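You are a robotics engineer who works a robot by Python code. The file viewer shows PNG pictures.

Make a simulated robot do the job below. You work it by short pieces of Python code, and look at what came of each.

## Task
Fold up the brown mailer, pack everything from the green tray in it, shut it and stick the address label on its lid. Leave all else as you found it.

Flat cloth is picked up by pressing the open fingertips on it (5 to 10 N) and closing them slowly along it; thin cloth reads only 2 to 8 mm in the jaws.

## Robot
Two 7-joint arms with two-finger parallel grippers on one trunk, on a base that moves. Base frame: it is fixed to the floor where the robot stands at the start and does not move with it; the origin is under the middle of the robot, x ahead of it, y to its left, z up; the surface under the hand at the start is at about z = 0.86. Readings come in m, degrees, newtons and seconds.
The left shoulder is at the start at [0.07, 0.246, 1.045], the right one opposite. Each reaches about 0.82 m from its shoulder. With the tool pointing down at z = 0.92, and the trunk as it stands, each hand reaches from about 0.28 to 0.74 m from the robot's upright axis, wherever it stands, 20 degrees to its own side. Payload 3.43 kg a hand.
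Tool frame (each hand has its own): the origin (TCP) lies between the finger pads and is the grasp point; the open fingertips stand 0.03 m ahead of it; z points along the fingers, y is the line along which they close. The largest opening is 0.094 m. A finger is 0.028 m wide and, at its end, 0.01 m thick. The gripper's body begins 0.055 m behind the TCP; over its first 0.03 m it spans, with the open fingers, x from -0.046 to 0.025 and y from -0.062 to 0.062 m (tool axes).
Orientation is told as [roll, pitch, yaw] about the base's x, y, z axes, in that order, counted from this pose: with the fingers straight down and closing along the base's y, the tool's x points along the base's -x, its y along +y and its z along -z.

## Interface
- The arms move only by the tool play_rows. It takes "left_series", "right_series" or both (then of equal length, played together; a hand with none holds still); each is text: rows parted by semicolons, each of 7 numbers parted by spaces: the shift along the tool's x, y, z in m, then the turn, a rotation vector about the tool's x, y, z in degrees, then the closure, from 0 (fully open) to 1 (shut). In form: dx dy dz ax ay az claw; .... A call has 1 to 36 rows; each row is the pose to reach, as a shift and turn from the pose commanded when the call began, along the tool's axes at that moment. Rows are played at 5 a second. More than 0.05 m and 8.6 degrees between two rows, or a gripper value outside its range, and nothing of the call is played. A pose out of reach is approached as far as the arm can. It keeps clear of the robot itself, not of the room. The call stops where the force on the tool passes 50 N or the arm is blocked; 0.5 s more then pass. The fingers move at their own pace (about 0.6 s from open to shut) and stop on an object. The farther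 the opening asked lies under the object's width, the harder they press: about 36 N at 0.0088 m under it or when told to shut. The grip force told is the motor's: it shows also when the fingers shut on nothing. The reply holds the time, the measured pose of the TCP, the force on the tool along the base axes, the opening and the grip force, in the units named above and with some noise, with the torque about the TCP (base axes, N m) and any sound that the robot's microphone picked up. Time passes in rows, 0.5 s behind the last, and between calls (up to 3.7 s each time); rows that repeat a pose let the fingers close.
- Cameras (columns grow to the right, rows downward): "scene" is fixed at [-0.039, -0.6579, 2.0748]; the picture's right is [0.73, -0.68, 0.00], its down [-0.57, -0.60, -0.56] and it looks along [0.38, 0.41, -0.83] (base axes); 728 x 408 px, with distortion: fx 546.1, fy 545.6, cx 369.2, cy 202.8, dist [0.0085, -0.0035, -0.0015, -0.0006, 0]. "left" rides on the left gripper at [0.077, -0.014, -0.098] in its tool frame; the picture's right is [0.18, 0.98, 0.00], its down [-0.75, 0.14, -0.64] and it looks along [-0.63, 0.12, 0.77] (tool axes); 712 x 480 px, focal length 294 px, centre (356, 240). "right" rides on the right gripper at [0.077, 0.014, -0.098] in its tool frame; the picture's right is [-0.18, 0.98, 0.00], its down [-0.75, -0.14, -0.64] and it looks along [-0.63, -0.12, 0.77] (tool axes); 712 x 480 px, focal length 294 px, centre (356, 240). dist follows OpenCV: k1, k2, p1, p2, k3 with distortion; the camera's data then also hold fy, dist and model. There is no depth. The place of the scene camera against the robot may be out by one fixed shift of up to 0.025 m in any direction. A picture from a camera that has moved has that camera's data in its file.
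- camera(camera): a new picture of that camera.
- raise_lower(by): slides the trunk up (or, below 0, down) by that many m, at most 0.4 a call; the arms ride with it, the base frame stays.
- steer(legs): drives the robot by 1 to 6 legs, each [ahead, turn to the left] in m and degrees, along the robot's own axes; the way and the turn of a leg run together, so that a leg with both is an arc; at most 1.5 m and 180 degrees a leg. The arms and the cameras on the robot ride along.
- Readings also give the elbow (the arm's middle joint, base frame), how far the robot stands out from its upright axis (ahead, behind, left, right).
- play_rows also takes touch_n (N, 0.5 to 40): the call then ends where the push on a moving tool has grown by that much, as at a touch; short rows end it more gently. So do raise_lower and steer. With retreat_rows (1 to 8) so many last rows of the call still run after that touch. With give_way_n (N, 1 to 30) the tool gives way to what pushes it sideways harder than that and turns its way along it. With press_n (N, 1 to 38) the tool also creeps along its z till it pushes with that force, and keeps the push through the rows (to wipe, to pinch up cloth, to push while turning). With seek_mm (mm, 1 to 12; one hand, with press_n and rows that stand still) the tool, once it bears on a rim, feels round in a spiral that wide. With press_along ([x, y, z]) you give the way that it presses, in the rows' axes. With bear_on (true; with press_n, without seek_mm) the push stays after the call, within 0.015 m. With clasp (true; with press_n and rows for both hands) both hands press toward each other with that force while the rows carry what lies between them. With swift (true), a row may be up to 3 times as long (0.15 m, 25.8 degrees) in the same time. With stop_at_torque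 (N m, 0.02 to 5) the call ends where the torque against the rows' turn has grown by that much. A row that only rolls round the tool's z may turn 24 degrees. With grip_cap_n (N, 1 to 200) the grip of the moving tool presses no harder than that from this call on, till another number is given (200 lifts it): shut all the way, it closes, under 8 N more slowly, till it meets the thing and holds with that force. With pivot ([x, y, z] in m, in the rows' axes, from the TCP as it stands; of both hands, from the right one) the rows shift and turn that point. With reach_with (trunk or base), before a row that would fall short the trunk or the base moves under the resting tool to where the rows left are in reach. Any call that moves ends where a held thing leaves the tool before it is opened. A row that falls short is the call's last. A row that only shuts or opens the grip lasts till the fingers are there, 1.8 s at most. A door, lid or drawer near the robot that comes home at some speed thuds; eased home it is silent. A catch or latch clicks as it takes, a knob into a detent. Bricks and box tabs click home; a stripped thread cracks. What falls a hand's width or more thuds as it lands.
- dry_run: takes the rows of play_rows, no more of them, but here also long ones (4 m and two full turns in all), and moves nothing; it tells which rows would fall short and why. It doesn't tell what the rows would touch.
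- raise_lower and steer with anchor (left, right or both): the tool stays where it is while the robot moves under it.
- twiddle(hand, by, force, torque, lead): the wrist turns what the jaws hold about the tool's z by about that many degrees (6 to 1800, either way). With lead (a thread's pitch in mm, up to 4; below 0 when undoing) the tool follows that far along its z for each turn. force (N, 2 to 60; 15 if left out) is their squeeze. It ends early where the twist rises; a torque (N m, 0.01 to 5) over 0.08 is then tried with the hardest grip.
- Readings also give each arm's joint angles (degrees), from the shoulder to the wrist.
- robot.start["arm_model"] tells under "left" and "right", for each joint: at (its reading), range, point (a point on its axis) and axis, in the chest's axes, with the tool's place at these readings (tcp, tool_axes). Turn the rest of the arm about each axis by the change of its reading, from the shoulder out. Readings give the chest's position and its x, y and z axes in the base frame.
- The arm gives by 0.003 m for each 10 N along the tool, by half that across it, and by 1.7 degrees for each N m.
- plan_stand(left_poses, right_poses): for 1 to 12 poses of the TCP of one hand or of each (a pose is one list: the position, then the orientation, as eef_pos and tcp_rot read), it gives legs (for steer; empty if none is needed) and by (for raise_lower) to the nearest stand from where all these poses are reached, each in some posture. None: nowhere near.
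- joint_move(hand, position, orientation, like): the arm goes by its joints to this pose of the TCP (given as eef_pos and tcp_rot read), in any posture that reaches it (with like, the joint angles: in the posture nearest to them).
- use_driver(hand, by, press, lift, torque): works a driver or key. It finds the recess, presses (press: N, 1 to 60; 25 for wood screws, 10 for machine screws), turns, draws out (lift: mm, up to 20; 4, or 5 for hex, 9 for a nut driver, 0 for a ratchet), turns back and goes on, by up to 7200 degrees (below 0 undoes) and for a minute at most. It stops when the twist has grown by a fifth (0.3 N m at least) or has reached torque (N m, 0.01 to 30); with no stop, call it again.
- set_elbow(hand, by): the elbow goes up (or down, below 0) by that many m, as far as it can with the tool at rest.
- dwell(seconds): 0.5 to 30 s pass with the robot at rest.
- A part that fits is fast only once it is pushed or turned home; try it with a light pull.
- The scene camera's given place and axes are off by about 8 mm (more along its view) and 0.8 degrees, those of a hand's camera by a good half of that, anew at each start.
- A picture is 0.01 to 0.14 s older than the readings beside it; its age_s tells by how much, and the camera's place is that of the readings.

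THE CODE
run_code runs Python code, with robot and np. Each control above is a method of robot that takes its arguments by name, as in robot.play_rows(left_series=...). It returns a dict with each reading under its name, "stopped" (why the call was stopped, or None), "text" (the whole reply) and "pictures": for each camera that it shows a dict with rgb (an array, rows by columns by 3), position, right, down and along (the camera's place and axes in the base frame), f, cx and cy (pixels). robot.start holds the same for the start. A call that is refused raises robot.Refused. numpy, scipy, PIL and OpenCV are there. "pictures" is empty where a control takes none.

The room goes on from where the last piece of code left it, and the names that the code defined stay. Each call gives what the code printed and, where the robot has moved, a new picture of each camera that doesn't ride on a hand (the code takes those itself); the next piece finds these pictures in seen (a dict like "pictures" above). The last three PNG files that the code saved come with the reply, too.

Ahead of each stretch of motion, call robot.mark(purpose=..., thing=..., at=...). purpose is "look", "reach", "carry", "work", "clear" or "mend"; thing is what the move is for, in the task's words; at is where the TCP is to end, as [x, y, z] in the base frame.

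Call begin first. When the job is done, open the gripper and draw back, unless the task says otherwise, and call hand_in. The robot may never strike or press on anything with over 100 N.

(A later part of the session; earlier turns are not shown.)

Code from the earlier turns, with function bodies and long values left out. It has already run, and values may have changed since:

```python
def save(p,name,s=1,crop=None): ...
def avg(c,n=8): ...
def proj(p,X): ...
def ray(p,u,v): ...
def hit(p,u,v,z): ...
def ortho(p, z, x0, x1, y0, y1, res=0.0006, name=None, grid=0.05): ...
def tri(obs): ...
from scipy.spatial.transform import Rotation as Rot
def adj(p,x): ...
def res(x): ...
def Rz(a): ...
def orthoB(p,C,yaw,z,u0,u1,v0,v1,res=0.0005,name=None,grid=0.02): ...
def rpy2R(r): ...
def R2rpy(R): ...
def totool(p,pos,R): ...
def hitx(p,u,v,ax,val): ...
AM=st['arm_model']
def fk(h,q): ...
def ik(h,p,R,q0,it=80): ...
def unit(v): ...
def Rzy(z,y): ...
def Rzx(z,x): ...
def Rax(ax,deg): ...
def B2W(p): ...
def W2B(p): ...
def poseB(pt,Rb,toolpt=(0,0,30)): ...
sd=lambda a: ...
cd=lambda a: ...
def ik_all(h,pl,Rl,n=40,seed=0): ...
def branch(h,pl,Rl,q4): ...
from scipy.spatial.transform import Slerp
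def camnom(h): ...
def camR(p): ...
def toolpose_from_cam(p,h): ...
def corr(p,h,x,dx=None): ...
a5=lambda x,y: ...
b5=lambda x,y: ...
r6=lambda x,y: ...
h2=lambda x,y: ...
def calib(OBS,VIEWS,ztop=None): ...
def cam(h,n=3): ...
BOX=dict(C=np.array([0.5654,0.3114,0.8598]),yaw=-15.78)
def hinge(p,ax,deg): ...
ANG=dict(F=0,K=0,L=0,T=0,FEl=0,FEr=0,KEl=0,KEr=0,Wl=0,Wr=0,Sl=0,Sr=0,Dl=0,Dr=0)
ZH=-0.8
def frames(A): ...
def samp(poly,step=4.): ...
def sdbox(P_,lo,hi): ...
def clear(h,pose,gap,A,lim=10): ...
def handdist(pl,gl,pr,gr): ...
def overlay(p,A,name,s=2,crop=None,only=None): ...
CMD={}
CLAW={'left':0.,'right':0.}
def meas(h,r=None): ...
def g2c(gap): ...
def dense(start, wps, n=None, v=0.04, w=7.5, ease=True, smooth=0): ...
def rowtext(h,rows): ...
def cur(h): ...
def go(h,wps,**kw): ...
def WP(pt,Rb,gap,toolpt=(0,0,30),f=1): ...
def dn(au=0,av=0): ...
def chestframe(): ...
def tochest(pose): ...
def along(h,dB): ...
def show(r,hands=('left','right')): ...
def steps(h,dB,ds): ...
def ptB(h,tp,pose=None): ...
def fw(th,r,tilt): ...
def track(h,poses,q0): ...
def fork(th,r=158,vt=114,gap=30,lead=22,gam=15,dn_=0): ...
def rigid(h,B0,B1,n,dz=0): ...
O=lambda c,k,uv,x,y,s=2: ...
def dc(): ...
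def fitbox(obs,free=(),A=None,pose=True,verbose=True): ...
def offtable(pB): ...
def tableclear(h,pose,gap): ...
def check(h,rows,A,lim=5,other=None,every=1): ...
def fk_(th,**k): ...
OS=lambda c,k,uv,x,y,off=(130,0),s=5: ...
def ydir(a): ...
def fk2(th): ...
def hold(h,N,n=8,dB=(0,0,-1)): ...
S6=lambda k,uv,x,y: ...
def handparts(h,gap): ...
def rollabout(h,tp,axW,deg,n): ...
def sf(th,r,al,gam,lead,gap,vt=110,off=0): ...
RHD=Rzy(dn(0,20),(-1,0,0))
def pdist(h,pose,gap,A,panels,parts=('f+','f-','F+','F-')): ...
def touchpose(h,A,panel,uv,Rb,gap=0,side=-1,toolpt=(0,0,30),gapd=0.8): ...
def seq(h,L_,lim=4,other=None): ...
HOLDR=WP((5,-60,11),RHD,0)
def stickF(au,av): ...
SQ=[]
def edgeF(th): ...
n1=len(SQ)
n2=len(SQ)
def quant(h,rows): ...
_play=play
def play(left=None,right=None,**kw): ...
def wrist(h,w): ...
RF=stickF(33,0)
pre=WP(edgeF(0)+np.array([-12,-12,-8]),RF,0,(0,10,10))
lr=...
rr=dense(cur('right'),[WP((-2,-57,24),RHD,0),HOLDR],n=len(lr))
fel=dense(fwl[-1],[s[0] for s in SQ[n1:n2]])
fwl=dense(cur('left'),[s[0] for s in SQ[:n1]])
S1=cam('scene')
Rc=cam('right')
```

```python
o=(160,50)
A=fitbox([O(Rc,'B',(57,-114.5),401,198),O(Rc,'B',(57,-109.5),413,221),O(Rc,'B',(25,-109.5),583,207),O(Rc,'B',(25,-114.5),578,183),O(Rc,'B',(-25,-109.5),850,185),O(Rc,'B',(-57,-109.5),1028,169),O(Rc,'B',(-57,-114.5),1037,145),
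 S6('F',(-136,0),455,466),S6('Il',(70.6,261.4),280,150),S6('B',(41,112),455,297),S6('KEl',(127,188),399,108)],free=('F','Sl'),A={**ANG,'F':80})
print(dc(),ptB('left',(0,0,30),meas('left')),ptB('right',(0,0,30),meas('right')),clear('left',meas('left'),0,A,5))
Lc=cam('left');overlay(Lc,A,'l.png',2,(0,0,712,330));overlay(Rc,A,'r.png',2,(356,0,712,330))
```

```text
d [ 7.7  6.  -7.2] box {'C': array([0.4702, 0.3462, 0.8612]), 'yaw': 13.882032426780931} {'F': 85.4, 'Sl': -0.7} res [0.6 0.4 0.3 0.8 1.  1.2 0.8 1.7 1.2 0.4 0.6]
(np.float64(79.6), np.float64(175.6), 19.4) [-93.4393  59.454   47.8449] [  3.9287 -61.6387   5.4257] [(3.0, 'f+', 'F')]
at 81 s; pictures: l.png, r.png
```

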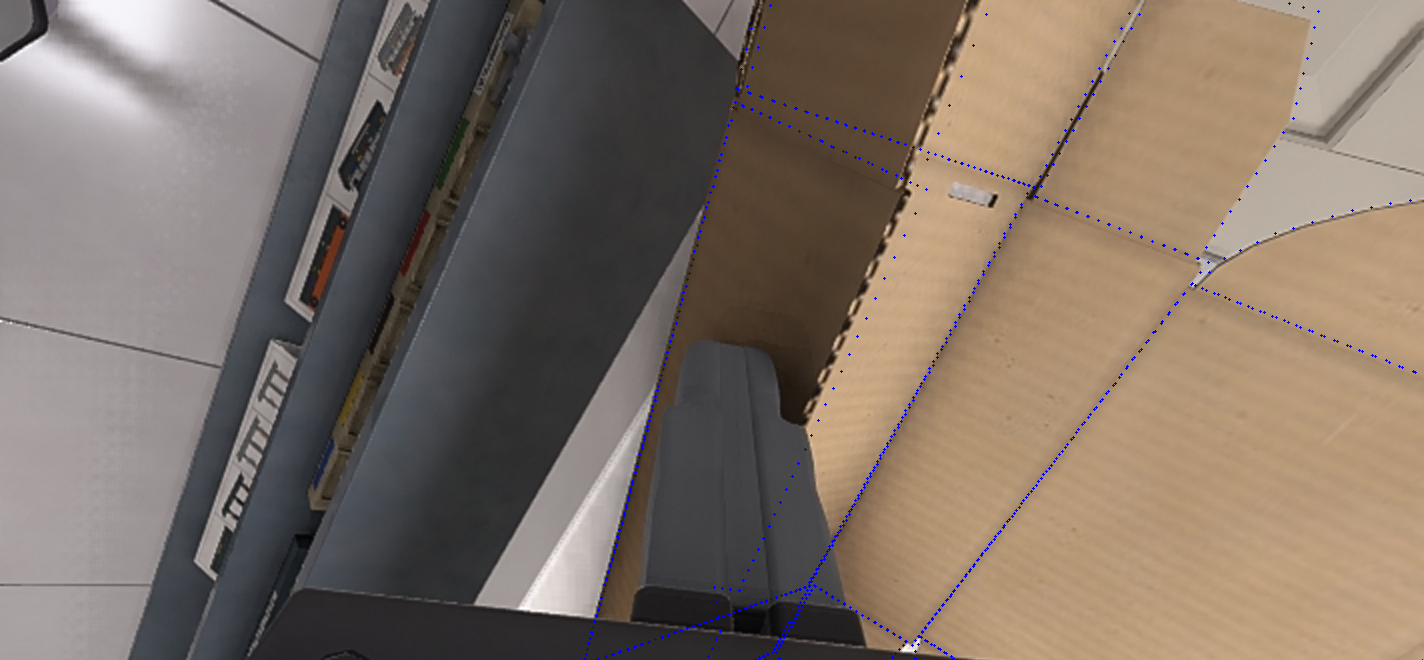

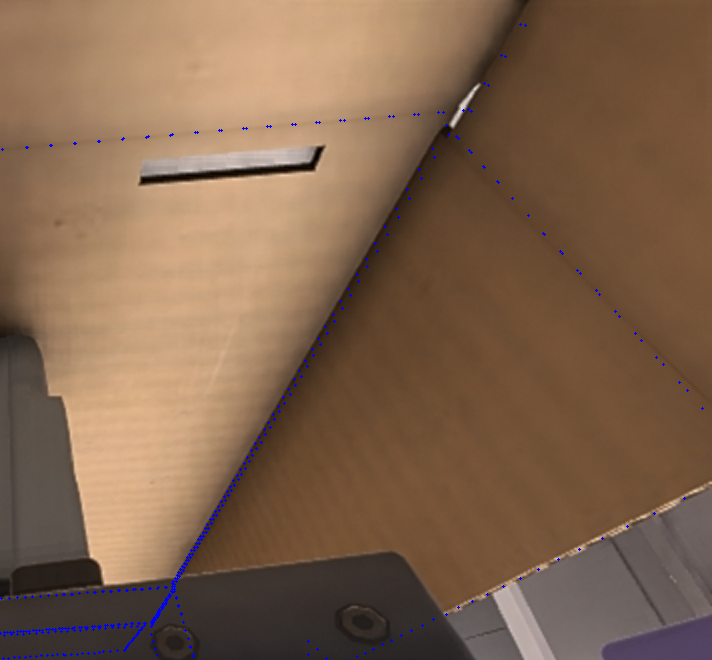

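```python
ANG['Sl']=-1
def frontear(h,s,Fr=65):
    n='l' if s>0 else 'r';out=[]
    for Fa,ph,uv,au,av in [(Fr+7,0,(-124,100),27,-3),(Fr+5,5,(-122,160),20,-6),(Fr+7,30,(-120,166),17,-10),(Fr+6,55,(-120,166),15,-14),(Fr+3,80,(-120,166),14,-17),(Fr,108,(-120,166),13,-20)]:
        A_={**ANG,'F':Fa,'FE'+n:ph};R_=Rzy(dn(au,av*s),np.array((cd(au),0,sd(au)))*s)
        out.append((touchpose(h,A_,'FE'+n if uv[1]>116 else 'F',(uv[0],uv[1]*s),R_)[:3]+(0.5,),A_))
    return out
robot.mark(purpose='work',thing='brown mailer, front wall',at=poseB((-75,60,45),RF)[0].tolist())
hold('right',27,4)
CMD['left']=meas('left')
push=[touchpose('left',{**ANG,'F':th},'F',(-76.7-r_,60),RF)[:3]+(0.25,) for th,r_ in ((92,52),(101,50))]
rows=dense(cur('left'),push)
play(left=rows+rows[-1:])
Rc=cam('right');overlay(Rc,{**ANG,'F':100},'r.png',2,(0,0,712,330))
```

```text
t 82.4 stopped: None
  >> left_mean force: [-2.7, -1.24, -3.74]
  >> right_mean force: [5.17, 3.41, 22.38]
  >> right_still pressing with: 27
  >> stops so far: 1, the hardest at 82 N
  left tipB [-94.6  58.9  49.1] [ 32.7   0.  -68.9] F_B [-3.1 -0.6 -3.2] T [0.0, 0.12, -0.09] gap 0.0 27.8 q [146, 3, 58, 116, -59, -70, 40]
  right tipB [  4.3 -62.2   5.5] [ -1.3 -20.3 111.3] F_B [ 4.9  2.2 27. ] T [0.03, -0.17, 0.01] gap 0.0001 0.0 q [122, 34, 49, 89, -22, -73, -48]
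t 84.2 stopped: None
  >> right_still pressing with: 27
  >> stops so far: 1, the hardest at 82 N
  left tipB [-76.   59.6  49.7] [ 32.8   0.  -76. ] F_B [-5.  -1.4 -2.8] T [-0.06, 0.12, -0.06] gap 0.0 28.1 q [142, 8, 58, 117, -64, -68, 32]
  right tipB [  4.3 -62.2   5.5] [ -1.3 -20.3 111.3] F_B [ 6.5  3.4 26.5] T [0.04, -0.15, -0.01] gap 0.0001 0.1 q [122, 34, 49, 89, -22, -73, -48]
  err left [-0.8  0.3  0.5] [-0.1   0.2   0.11]
at 84 s; pictures: scene, r.png
```

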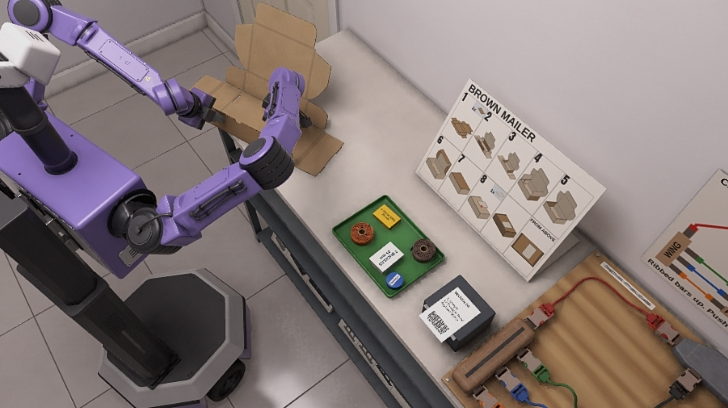

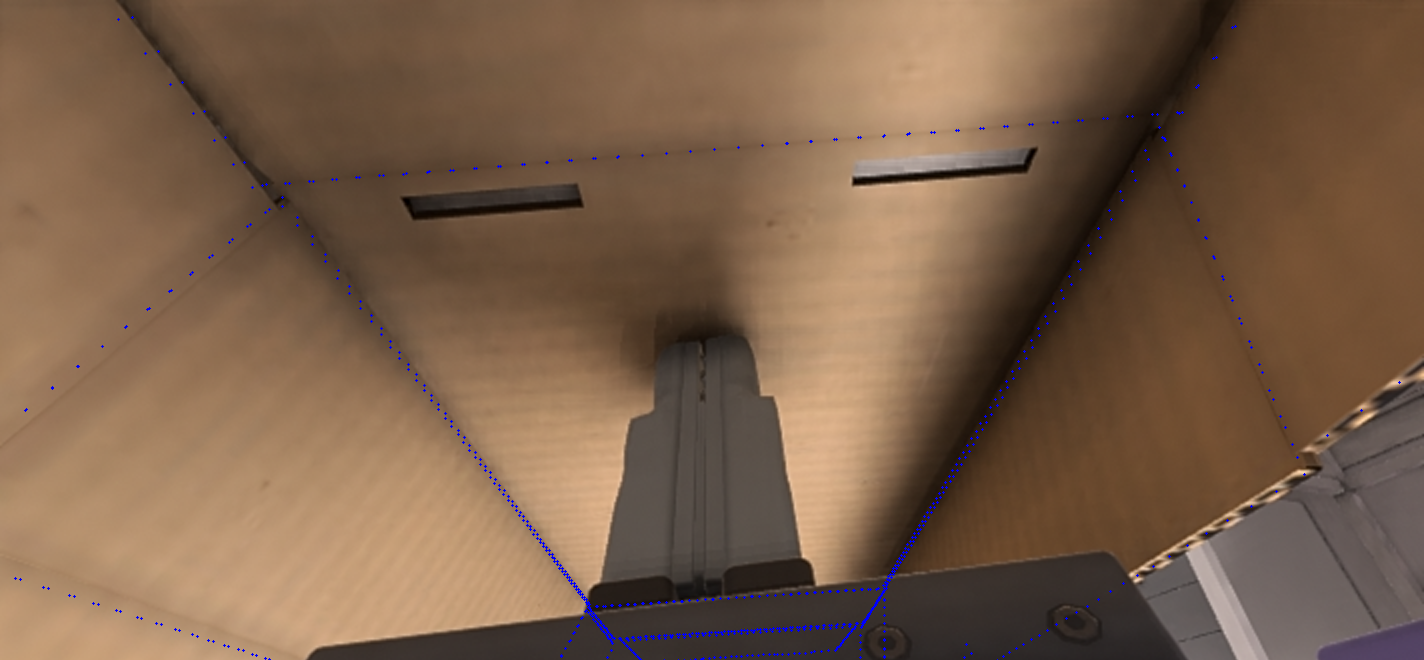

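```python
CMD['left']=((meas('left')[0]+CMD['left'][0])/2+Rz(BOX['yaw'])@np.array([0.0005,0,0]),CMD['left'][1])
FEq=frontear('left',1)
first=touchpose('left',{**ANG,'F':76},'F',(-126,66),stickF(31,-1))[:3]+(0.5,)
rows=dense(cur('left'),[first]+[q[0] for q in FEq])
robot.mark(purpose='work',thing='brown mailer, front left ear',at=rows[-1][0].tolist())
play(left=rows)
A={**ANG,'F':66,'FEl':108}
Lc=cam('left');overlay(Lc,A,'l.png',2,(0,0,712,330));S1=cam('scene');overlay(S1,A,'s.png',6,(170,50,310,170))
```

```text
t 88.0 stopped: None
  >> right_still pressing with: 27
  >> stops so far: 1, the hardest at 82 N
  left tipB [-44.9 113.8  63. ] [ 14.5 -19.  -81.1] F_B [-0.4  1.   0.4] T [0.02, 0.02, 0.0] gap 0.0 28.1 q [131, 37, 60, 114, -50, -62, -6]
  right tipB [  4.3 -62.3   5.5] [ -1.2 -20.2 111.2] F_B [ 4.9  1.5 27. ] T [0.03, -0.18, 0.02] gap 0.0001 0.1 q [123, 34, 49, 89, -22, -73, -48]
  err left [ 2.3 -1.1  3.1] [ 0.09 -0.69 -0.2 ]
at 88 s; pictures: scene, l.png, s.png
```

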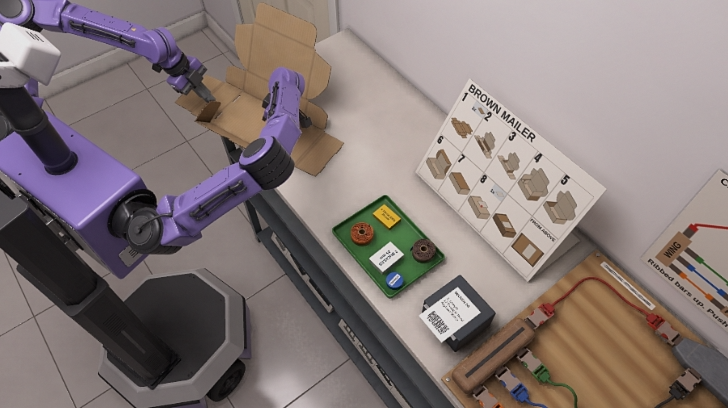

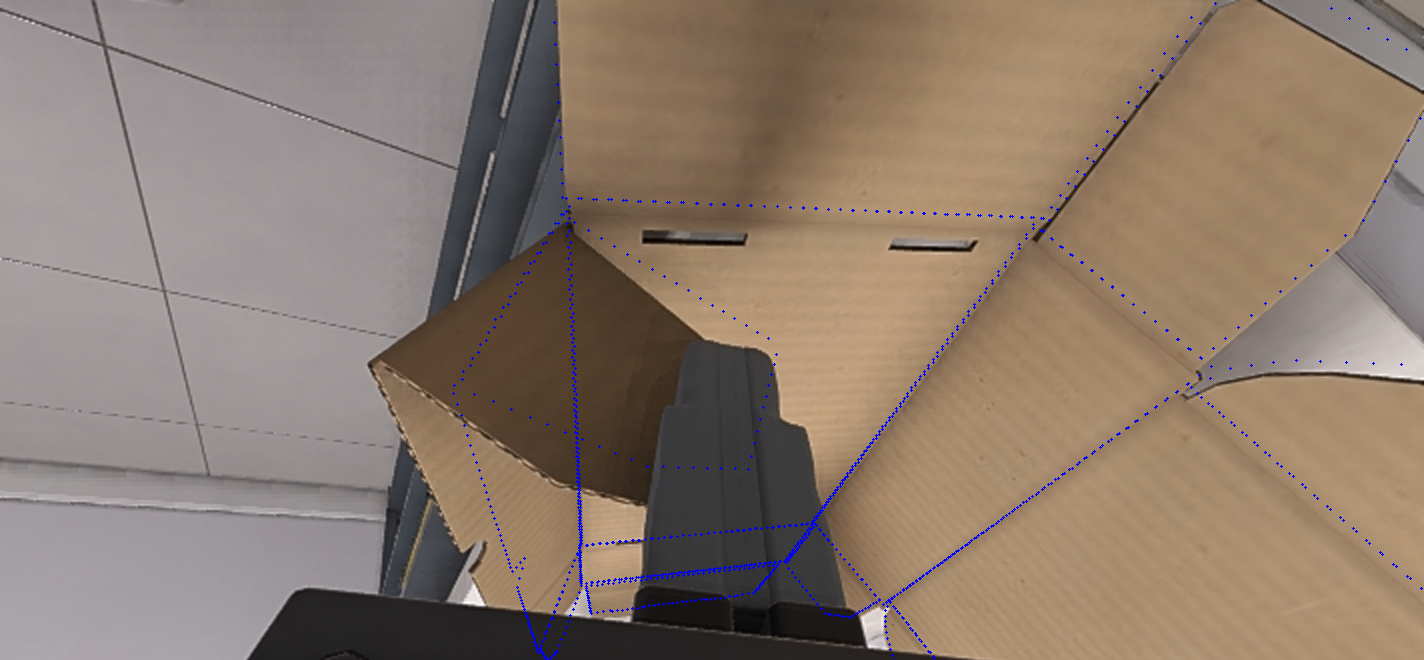

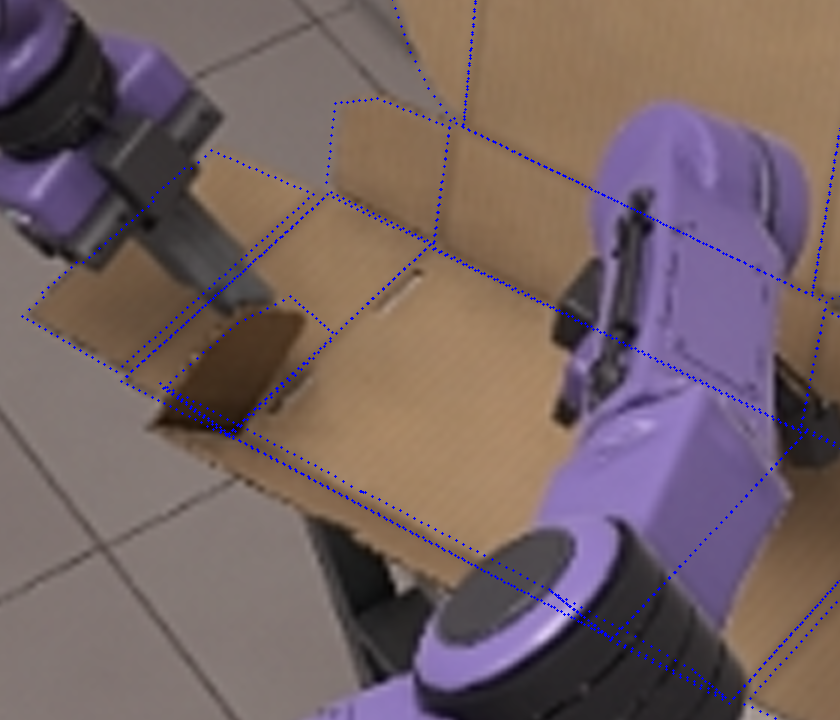

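```python
A=fitbox([O(Lc,'B',(-57,114.5),642,230),O(Lc,'B',(-25,114.5),747,232),O(Lc,'B',(-57,109.5),642,244),O(Lc,'B',(-25,109.5),745,245),O(Lc,'B',(25,109.5),889,250),O(Lc,'B',(57,109.5),970,251),O(Lc,'B',(57,114.5),978,240),
 O(Lc,'F',(-145.3,116,-0.8),370,364),O(Lc,'FEl',(-140,162,-0.8),552,484),O(Lc,'K',(147.5,107.5),1184,396),O(Lc,'F',(-136,0),481,545),
 O(Rc,'B',(57,-114.5),401,198),O(Rc,'B',(25,-109.5),583,207),O(Rc,'B',(-25,-109.5),851,186),O(Rc,'B',(-57,-114.5),1037,147)],free=('F','FEl','K'),A=A)
def backear(h,s,A0):
    n='l' if s>0 else 'r';out=[];Rs=lambda au,av:Rzy(dn(au,av*s),np.array((cd(au),0,sd(au)))*s)
    for pt,R_ in [((-28,165,54),Rs(12,-30)),((40,215,50),Rs(0,-42)),((105,215,42),Rs(-5,-47)),((120,185,36),Rs(-5,-47))]: out.append((WP((pt[0],pt[1]*s,pt[2]),R_,0),A0))
    for Ka,ph,R_ in [(64,0,Rs(-5,-47)),(70,25,Rs(-5,-47)),(70,50,Rs(-5,-45)),(66,78,Rs(-3,-42)),(60,108,Rs(0,-40))]:
        A_={**A0,'K':Ka,'KE'+n:ph};out.append((touchpose(h,A_,'KE'+n,(116,168*s),R_)[:3]+(0.5,),A_))
    return out
BEq=backear('left',1,{**ANG,'F':60,'FEl':65});seq('left',BEq,5)
rows=dense(cur('left'),[q[0] for q in BEq]);play(left=rows,dry=True)
```

```text
d [ 0.8 -1.2 -0.2] box {'C': array([0.471 , 0.3451, 0.8612]), 'yaw': 13.681408416803915} {'F': 47.6, 'FEl': 105.9, 'K': 62.1} res [0.8 0.1 1.1 0.9 0.3 1.2 1.1 0.5 0.8 0.1 1.8 1.4 0.  0.6 0.3]
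0 [-28 165  54] []  
1 [ 40 215  50] []  
2 [105 215  42] []  
3 [120 185  36] []  
4 [111 168  26] [(0.9, 'f-', 'KEl'), (3.8, 'F-', 'KEl')]  
5 [ 83 170  39] [(0.9, 'f-', 'KEl')]  
6 [ 62 161  46] [(0.8, 'f-', 'KEl')]  
7 [ 49 139  55] [(0.9, 'f-', 'KEl'), (1.9, 'f+', 'KEl')]  
8 [ 50 111  60] [(0.8, 'f+', 'KEl'), (3.2, 'f-', 'KEl')]  
dry 16 rows: every row is in reach
at 88 s; pictures: scene
```

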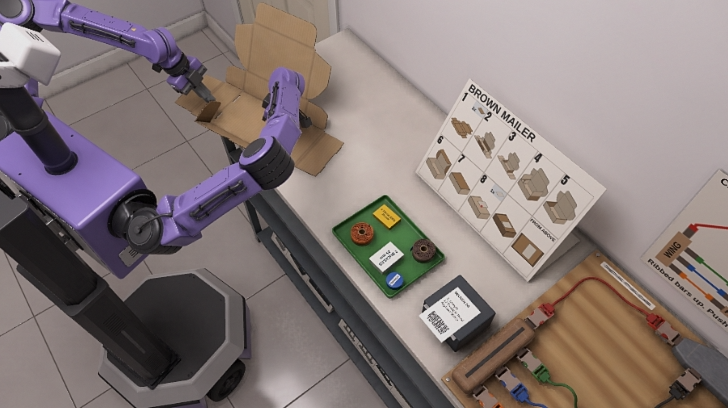

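```python
CMD['left']=((meas('left')[0]*0.6+CMD['left'][0]*0.4),CMD['left'][1])
rows=dense(cur('left'),[q[0] for q in BEq])
robot.mark(purpose='work',thing='brown mailer, back left ear',at=rows[-1][0].tolist())
play(left=rows)
A={**ANG,'F':58,'FEl':60,'KEl':108,'K':60}
Lc=cam('left');overlay(Lc,A,'l.png',2,(0,0,712,330));S1=cam('scene');overlay(S1,A,'s.png',6,(170,40,310,160))
```

```text
t 91.8 stopped: None
  >> right_still pressing with: 27
  >> stops so far: 1, the hardest at 82 N
  left tipB [ 51.1 111.6  59.7] [  0.2 -40.2 -76.4] F_B [ 1.3  0.5 -0.7] T [0.01, -0.03, -0.01] gap 0.0 27.6 q [112, 36, 65, 83, -20, -65, -39]
  right tipB [  3.8 -60.9   5.5] [ -1.1 -20.2 111.3] F_B [ 4.   1.5 25.7] T [-0.02, -0.15, 0.01] gap 0.0001 0.1 q [123, 34, 49, 89, -22, -73, -48]
  err left [ 0.4  0.6 -0.2] [-0.14 -0.26  0.12]
at 92 s; pictures: scene, l.png, s.png
```

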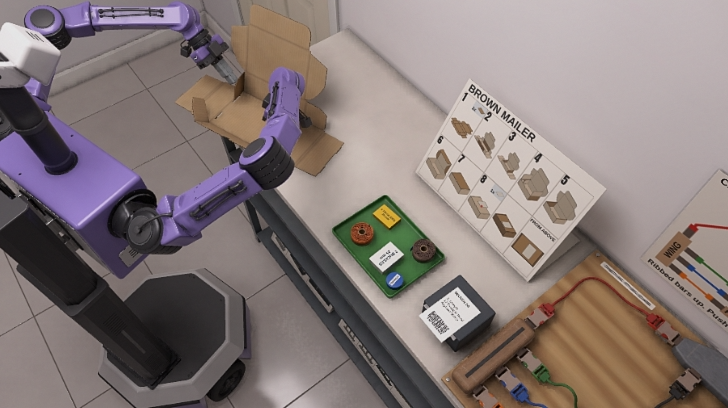

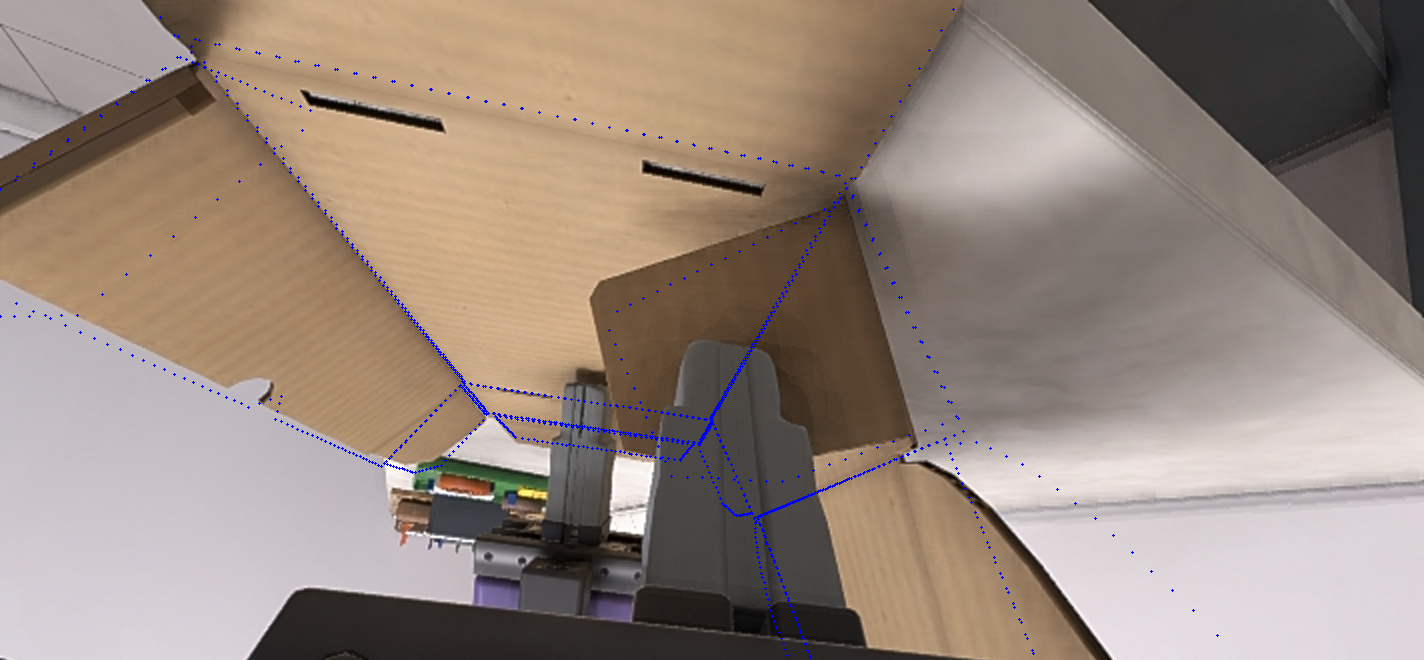

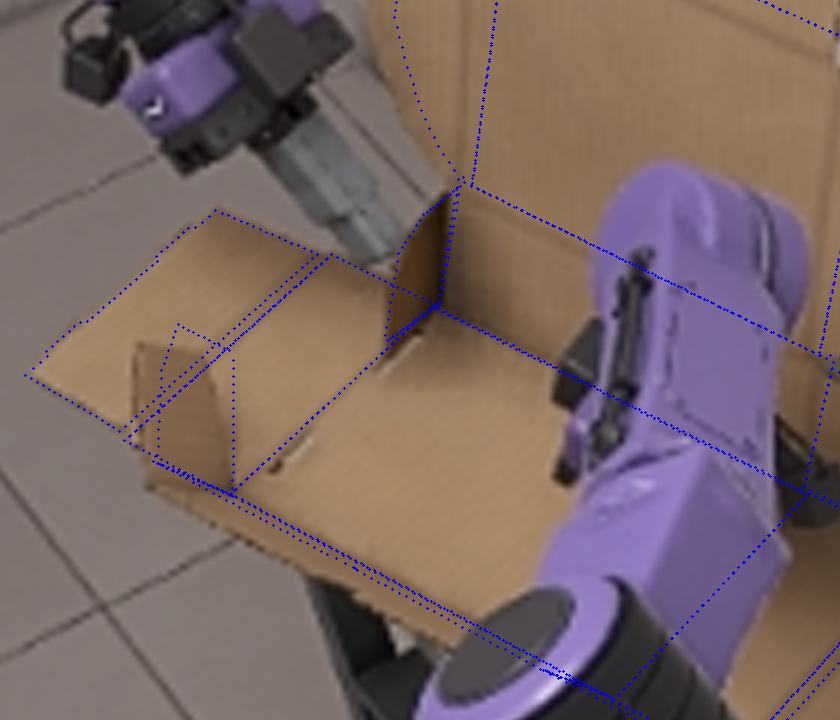

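```python
o=(170,40)
A=fitbox([O(Lc,'B',(-57,114.5),300,90),O(Lc,'B',(-57,109.5),309,105),O(Lc,'B',(-25,109.5),445,132),O(Lc,'B',(25,109.5),643,172),O(Lc,'B',(57,109.5),762,195),O(Lc,'B',(57,114.5),766,186),
 O(Lc,'F',(-145.3,-9),262,403),O(Lc,'F',(-145.3,9),228,387),O(Lc,'K',(147.5,107.5),902,461),O(Lc,'KEl',(84,188,-1.6),590,298),S6('F',(-145.3,116),146,485),S6('FEl',(-127,188),135,342),S6('FEl',(-84,188),205,352),
 O(Rc,'B',(57,-114.5),401,198),O(Rc,'B',(25,-109.5),583,207),O(Rc,'B',(-25,-109.5),851,186),O(Rc,'B',(-57,-114.5),1037,147)],free=('F','FEl','K','KEl'),A=A)
ANG.update(F=A['F'],FEl=A['FEl'],KEl=47,K=62)
def pinchI(s,S_,D_,gap,l=25,back=0,u=0):
    n='l' if s>0 else 'r';A_={**ANG,'S'+n:S_,'D'+n:D_};T=frames(A_)['I'+n]
    tip=(T@np.array([u,s*(194.3+l+back),ZH,1]))[:3]
    return WP(tip,Rzx(-s*T[:3,1],(-1,0,0)),gap),A_
P1=[pinchI(1,-1,0,30,back=62),pinchI(1,-1,0,24)]+[pinchI(1,0,d,1.6) for d in (0,30,60,90,110,128)]+[pinchI(1,s_,128-s_,1.6) for s_ in (15,30)]
seq('left',P1,8)
print([wrist('left',w)[1] for w,_ in P1],[t[0] for t in track('left',[w for w,_ in P1],[112,56,65,83,-20,-65,30])])
print([offtable((u,v,0)) for u,v in [(0,190),(14,215),(46,300),(0,119)]])
```

```text
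d [ 0.4 -0.5  0.2] box {'C': array([0.4715, 0.3446, 0.8612]), 'yaw': 13.857947108557243} {'F': 47.4, 'FEl': 52.6, 'K': 69.0, 'KEl': 106.6} res [1.5 0.4 0.4 0.6 0.9 1.  1.1 2.2 1.3 0.2 0.3 1.  1.  0.9 0.4 0.5 0.2]
0 [  0 281  -4] []  
1 [  0 219  -3] []  
2 [  0 219  -1] [(-1.2, 'F+', 'Il'), (-1.2, 'F-', 'Il'), (0.8, 'f+', 'Il'), (0.8, 'f-', 'Il')]  
3 [  0 216  13] [(-1.2, 'F+', 'Il'), (-1.2, 'F-', 'Il'), (0.8, 'f+', 'Il'), (0.8, 'f-', 'Il')]  
4 [  0 206  24] [(-1.2, 'F+', 'Il'), (-1.2, 'F-', 'Il'), (0.8, 'f+', 'Il'), (0.8, 'f-', 'Il')]  
5 [  0 192  29] [(-1.2, 'F+', 'Il'), (-1.2, 'F-', 'Il'), (0.8, 'f+', 'Il'), (0.8, 'f-', 'Il')]  
6 [  0 183  28] [(-1.2, 'F+', 'Il'), (-1.2, 'F-', 'Il'), (0.8, 'f+', 'Il'), (0.8, 'f-', 'Il')]  
7 [  0 175  25] [(-1.2, 'F+', 'Il'), (-1.2, 'F-', 'Il'), (0.8, 'f+', 'Il'), (0.8, 'f-', 'Il')]  
8 [  0 172  43] [(-1.2, 'F+', 'Il'), (-1.2, 'F-', 'Il'), (0.8, 'f+', 'Il'), (0.8, 'f-', 'Il')]  
9 [  0 164  60] [(-1.2, 'F+', 'Il'), (-1.2, 'F-', 'Il'), (0.8, 'f+', 'Il'), (0.8, 'f-', 'Il')]  
[0.51, 0.5, 0.5, 0.46, 0.45, 0.48, 0.51, 0.54, 0.54, 0.55] [[76, 65, 77, 81, 33, -85, -3], [77, 61, 77, 86, 30, -74, -8], [78, 61, 77, 87, 29, -73, -8], [103, 62, 64, 97, -6, -60, 21], [123, 48, 53, 99, -27, -66, 53], [131, 23, 46, 92, -27, -82, 74], [131, 5, 43, 82, -22, -97, 83], [127, -10, 37, 71, -15, -112, 91], [128, -10, 38, 70, -13, -115, 91], [129, -11, 38, 68, -10, -118, 91]]
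[np.float64(2.2), np.float64(30.4), np.float64(121.2), np.float64(-41.6)]
at 92 s; pictures: none, as the robot has not moved
```

```python
R_end=Rzx((0,-1,0),(-1,0,0))
def Rmix(Ra,Rb,t): return Slerp([0,1],Rot.from_matrix([Ra,Rb]))(t).as_matrix()
def RB(h): return Rz(BOX['yaw']).T@CMD[h][1]
Rnow=RB('left')
ap=dense(cur('left'),[WP((45,185,72),Rmix(Rnow,R_end,0.2),0),WP((15,275,45),Rmix(Rnow,R_end,0.65),20),WP((0,288,-2),Rmix(Rnow,R_end,0.97),30),P1[0][0],P1[1][0][:3]+(0.7,)])
check('left',ap,ANG,6);play(left=ap,dry=True)
play(left=[w[:3] for w,_ in P1],dry=True)
```

```text
1 [ 48. 139.  64.] [(-0.6, 'f+', 'KEl')]  
2 [ 46. 165.  69.] [(-0.3, 'f+', 'KEl')]  
dry 18 rows: every row is in reach
dry 10 rows: every row is in reach
at 92 s; pictures: scene
```

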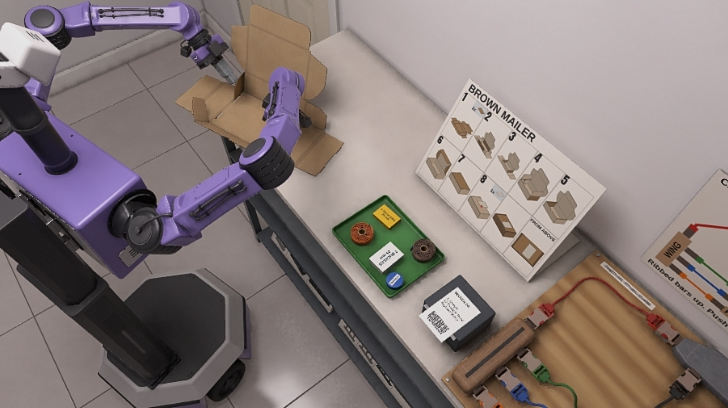

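```python
robot.mark(purpose='reach',thing='brown mailer, left side',at=ap[-1][0].tolist())
play(left=ap)
Lc=cam('left');overlay(Lc,ANG,'l.png',2,(100,0,612,330))
w=P1[2][0]
play(left=[(w[0],w[1],1.0)],grip_cap_n=14)
S1=cam('scene');overlay(S1,ANG,'s.png',6,(150,40,310,160))
```

```text
t 96.1 stopped: None
  >> right_still pressing with: 27
  >> stops so far: 1, the hardest at 82 N
  left tipB [ -0.4 217.5  -1.2] [-91.1  -0.2  13.6] F_B [-0.1 -0.2  0. ] T [0.03, -0.03, 0.01] gap 0.0269 0.0 q [88, 59, 62, 87, 40, -75, -14]
  right tipB [  3.2 -60.5   5.5] [ -1.1 -20.2 111.3] F_B [ 4.2  0.5 26.3] T [-0.03, -0.14, 0.0] gap 0.0001 0.0 q [123, 34, 49, 89, -22, -73, -48]
  err left [ 0.5 -0.6  1.8] [-0.   -0.24 -0.2 ]
t 97.4 stopped: None
  >> right_still pressing with: 27
  >> stops so far: 1, the hardest at 82 N
  left tipB [ -0.2 220.1  -0.9] [-89.8  -0.2  13.7] F_B [-1.3  0.9  0.6] T [-0.03, 0.06, -0.02] gap 0.0065 29.6 q [89, 59, 61, 87, 38, -74, -13]
  right tipB [  3.2 -60.5   5.5] [ -1.1 -20.2 111.3] F_B [ 5.5  1.2 25.3] T [0.0, -0.15, 0.01] gap 0.0001 0.0 q [123, 34, 49, 89, -22, -73, -48]
  err left [0.2 1.1 0.8] [ 0.23 -0.15 -0.18]
at 97 s; pictures: scene, l.png, s.png
```

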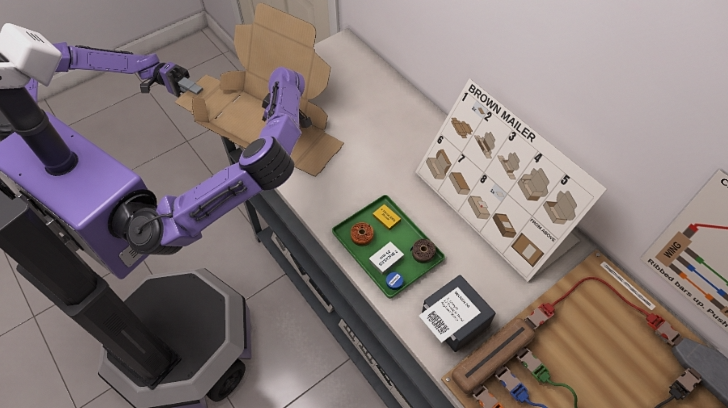

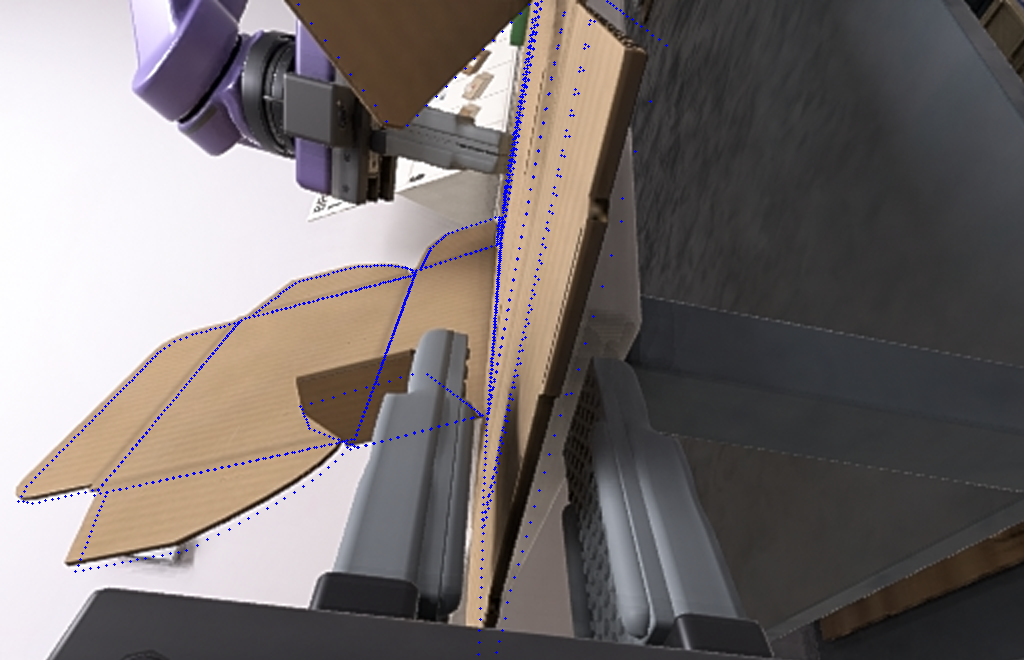

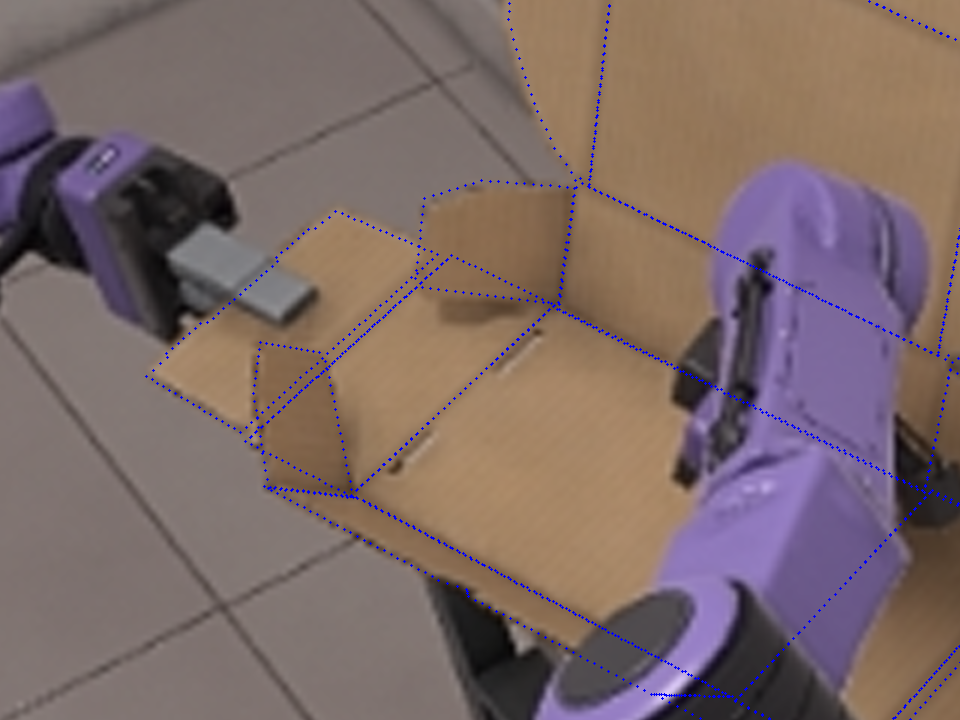

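```python
ANG['KEl']=55
W1=[pinchI(1,2*min(1,d/30),d,0,l=25.5)[0] for d in range(8,125,8)]+[pinchI(1,3,125,0,l=25.5)[0]]+[pinchI(1,s_,128-s_,0,l=25.5)[0][:3]+(0.35,) for s_ in (12,23,34,45)]
rows=dense(cur('left'),W1,w=7)
robot.mark(purpose='work',thing='brown mailer, left side',at=rows[-1][0].tolist())
play(left=rows,dry=True)
play(left=rows)
A={**ANG,'Sl':45,'Dl':83}
Lc=cam('left');overlay(Lc,A,'l.png',2,(0,0,712,330));S1=cam('scene');overlay(S1,A,'s.png',6,(160,20,310,160))
```

```text
dry 24 rows: every row is in reach
t 102.6 stopped: None
  >> right_still pressing with: 27
  >> stops so far: 1, the hardest at 82 N
  left tipB [  0.1 154.   74.2] [38.3  0.2 14.1] F_B [-3.   2.8 -0.2] T [0.01, 0.23, 0.15] gap 0.0065 29.2 q [130, -14, 37, 65, -5, -120, 91]
  right tipB [  3.2 -60.3   5.9] [ -1.1 -20.1 111.2] F_B [ 3.5  0.3 27.2] T [-0.04, -0.14, 0.03] gap 0.0001 0.1 q [122, 34, 49, 89, -22, -73, -48]
  err left [ 0.2  1.7 -1.1] [0.29 0.23 0.28]
at 103 s; pictures: scene, l.png, s.png
```

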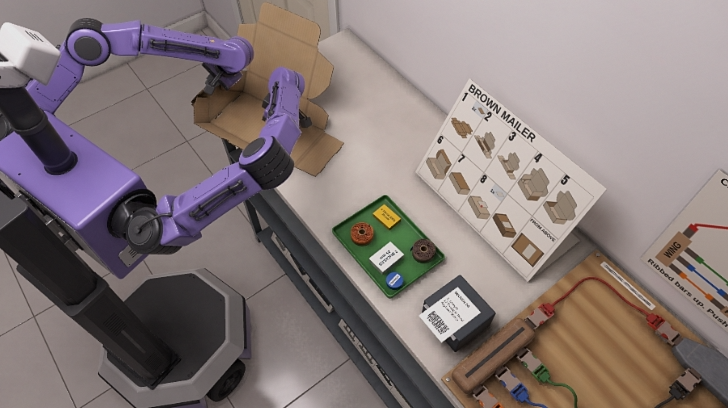

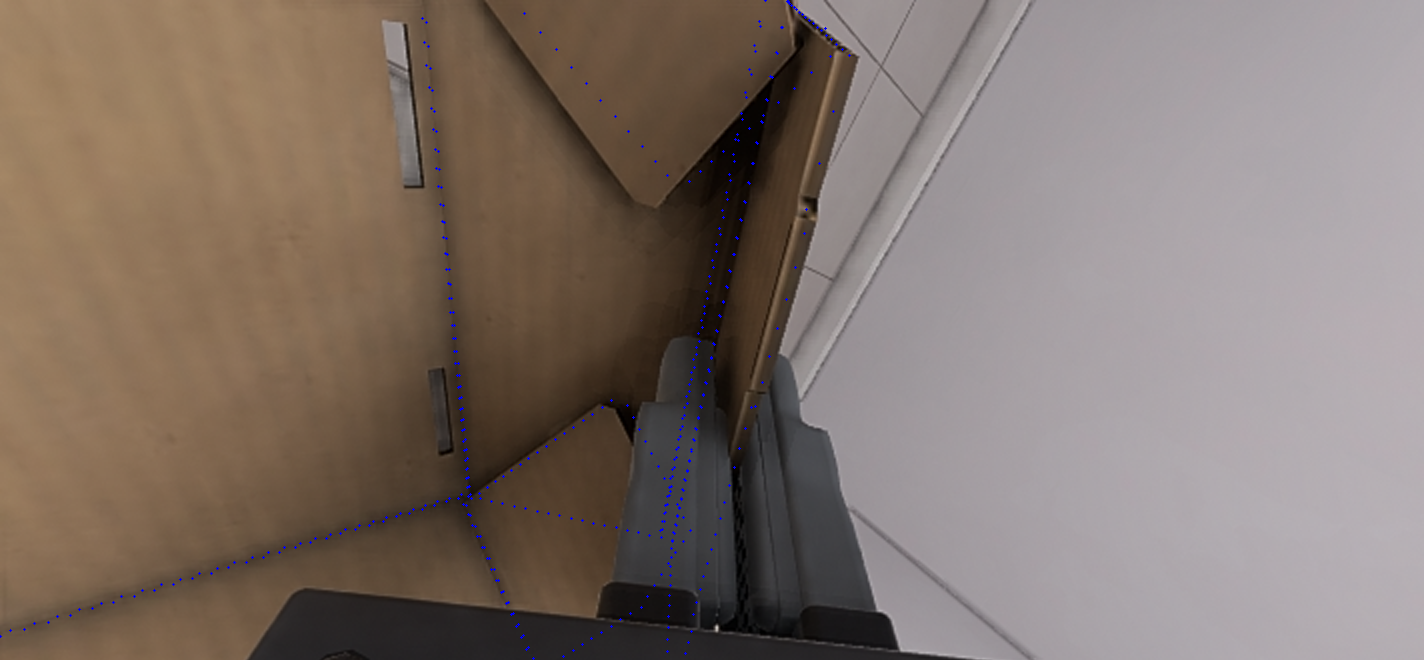

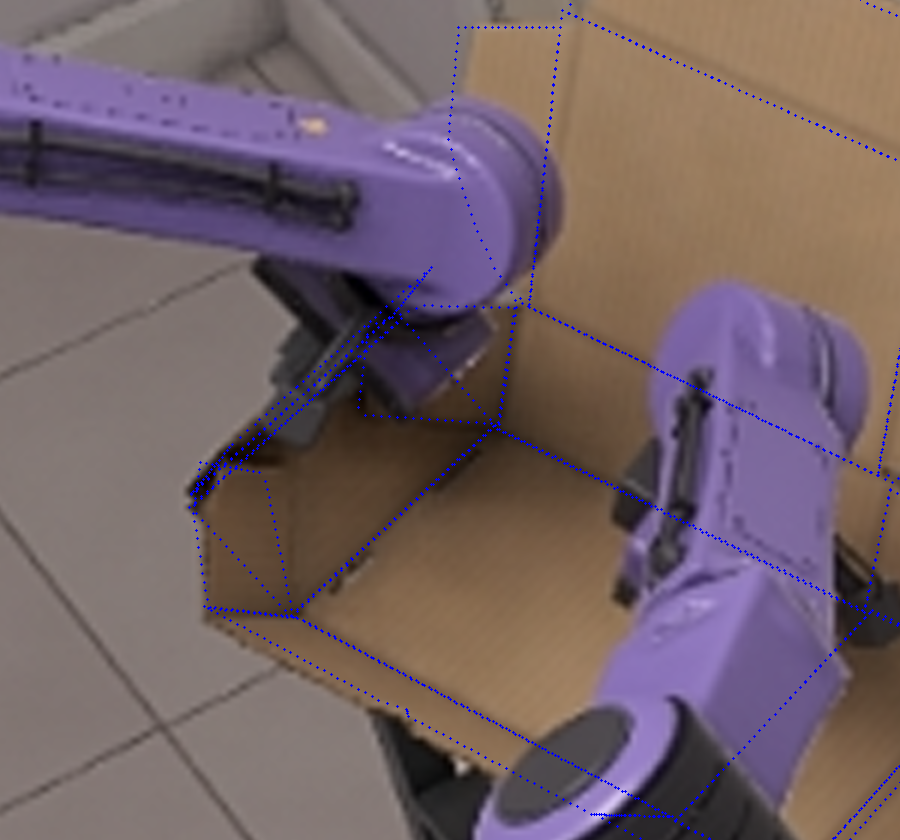

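```python
rows=dense(cur('left'),[pinchI(1,38,76,12,l=27)[0],pinchI(1,28,64,40,l=32)[0],pinchI(1,20,50,85,l=38)[0]],w=7)
robot.mark(purpose='reach',thing='brown mailer, left outer wall',at=poseB((0,170,15),np.eye(3))[0].tolist())
play(left=rows)
A={**ANG,'Sl':22,'Dl':62}
Lc=cam('left');overlay(Lc,A,'l.png',2,(0,0,712,330));S1=cam('scene');overlay(S1,A,'s.png',6,(160,30,310,160))
```

```text
t 105.3 stopped: None
  >> right_still pressing with: 27
  >> stops so far: 1, the hardest at 82 N
  left tipB [ -0.2 200.4  63. ] [-20.   0.  14.] F_B [-0.7  0.5 -0.2] T [-0.01, 0.02, -0.02] gap 0.0852 0.0 q [131, 40, 50, 97, -24, -75, 62]
  right tipB [  3.2 -60.3   5.9] [ -1.1 -20.1 111.2] F_B [ 2.9  0.4 26.8] T [-0.03, -0.09, 0.02] gap 0.0001 0.0 q [122, 34, 49, 89, -22, -73, -48]
  err left [-0.4 -0.5 -0. ] [-0.02 -0.01  0.15]
at 105 s; pictures: scene, l.png, s.png
```

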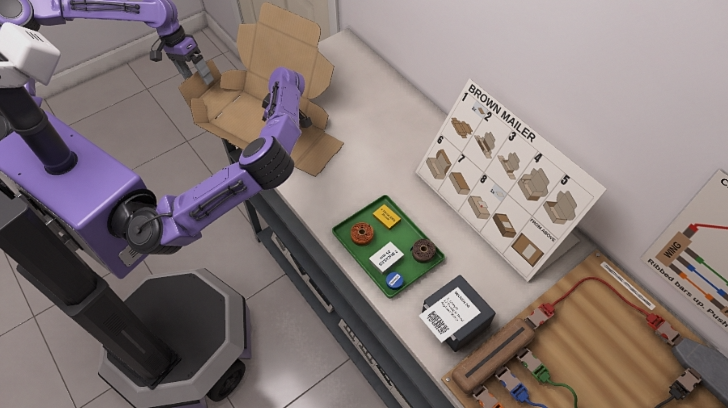

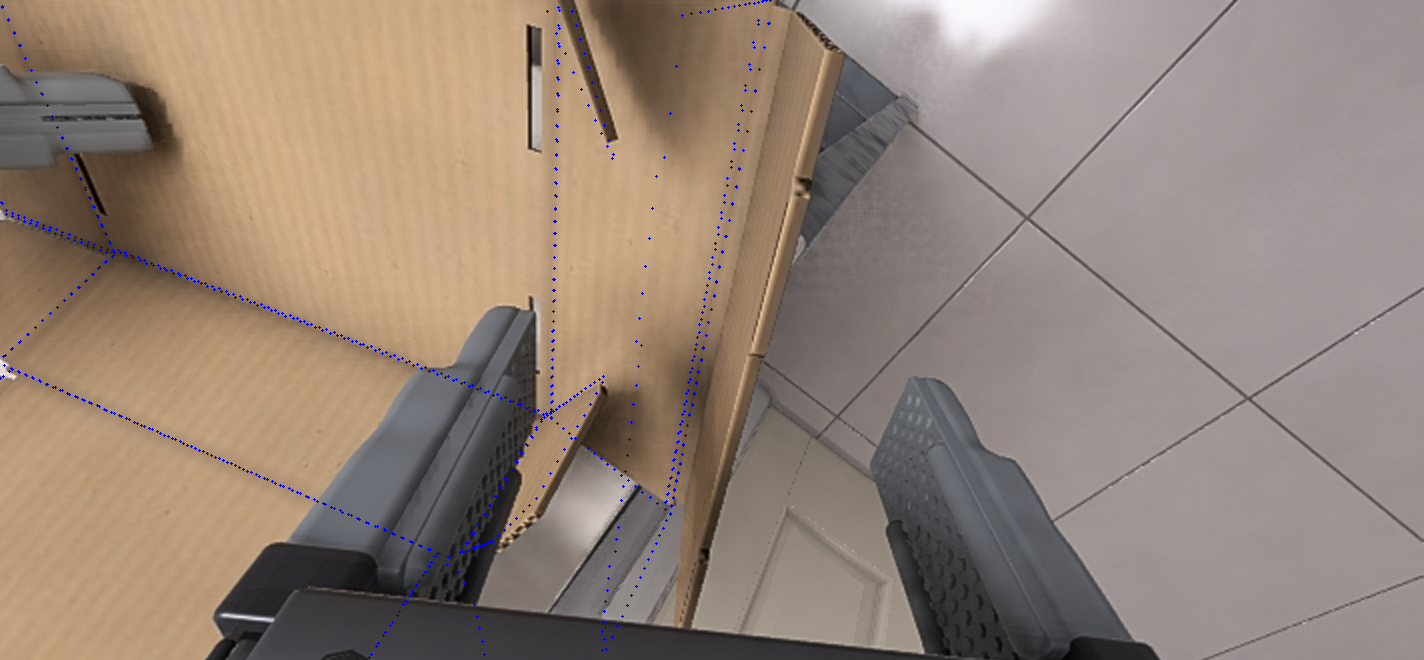

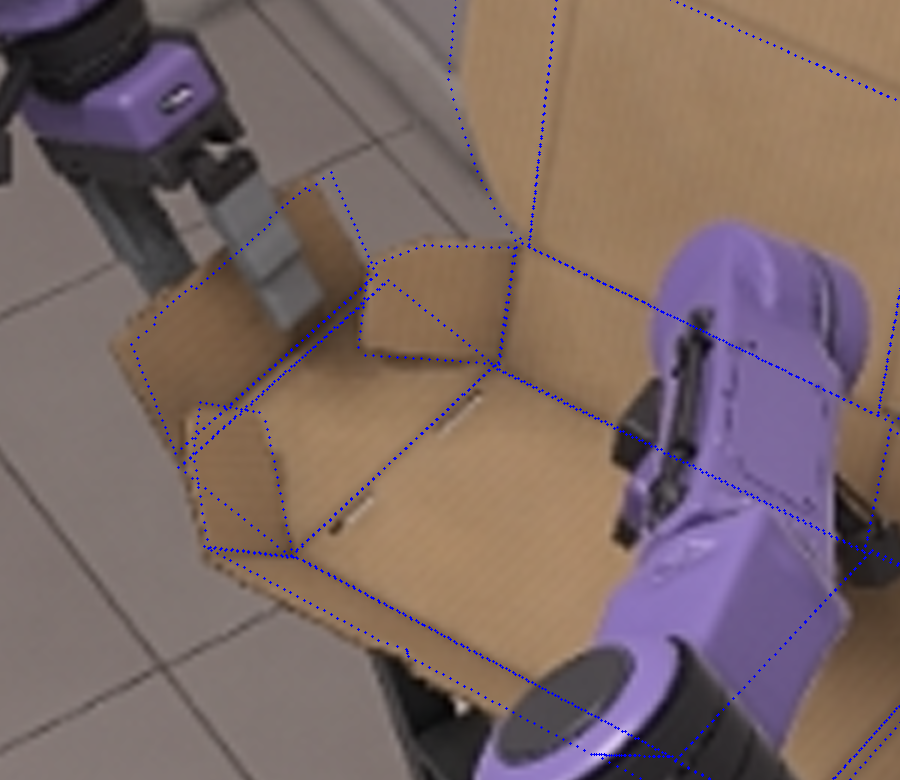

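```python
o=(160,30)
A=fitbox([O(Lc,'Il',(-70.6,261.4,-0.8),838,50),O(Lc,'Il',(-26,261.4,-0.8),803,195),O(Lc,'Il',(26,261.4,-0.8),757,355),O(Lc,'Il',(55,261.4,-0.8),704,555),O(Lc,'Il',(-74,194.3,-0.8),790,9),
 O(Lc,'B',(-57,109.5),527,25),O(Lc,'B',(-57,114.5),542,28),O(Lc,'B',(-25,109.5),528,149),O(Lc,'B',(-25,114.5),541,152),O(Lc,'FEl',(-83,187,-0.8),613,140),O(Lc,'KEl',(83,187,-0.8),604,388),O(Lc,'KEl',(127,188,-0.8),539,518),O(Lc,'K',(147.5,-107.5),14,374),
 S6('Il',(-70.6,261.4),110,343),S6('Il',(70.6,261.4),314,177),S6('F',(-145.3,116),203,560),S6('FEl',(-127,188),186,416),S6('K',(147.5,107.5),530,238),S6('L',(297,107.5),578,-180)][:-1]+
 [O(Rc,'B',(57,-114.5),401,198),O(Rc,'B',(-57,-114.5),1037,147)],free=('Sl','Dl','F','FEl','K','KEl'),A=A)
Rc=cam('right');overlay(Rc,A,'r.png',2,(0,0,712,330))
```

```text
d [ 0.2  2.3 -0.1] box {'C': array([0.4717, 0.3468, 0.8612]), 'yaw': 13.796103534601764} {'Sl': -48.2, 'Dl': 110.9, 'F': 41.5, 'FEl': 51.1, 'K': 60.4, 'KEl': 53.5} res [ 7.1 21.7 18.9 50.9  0.3  0.7  0.1  0.2  0.6  0.1  2.2  3.2  0.4 22.4 21.   1.1  1.2  0.6  0.6  0.6]
at 105 s; pictures: r.png
```

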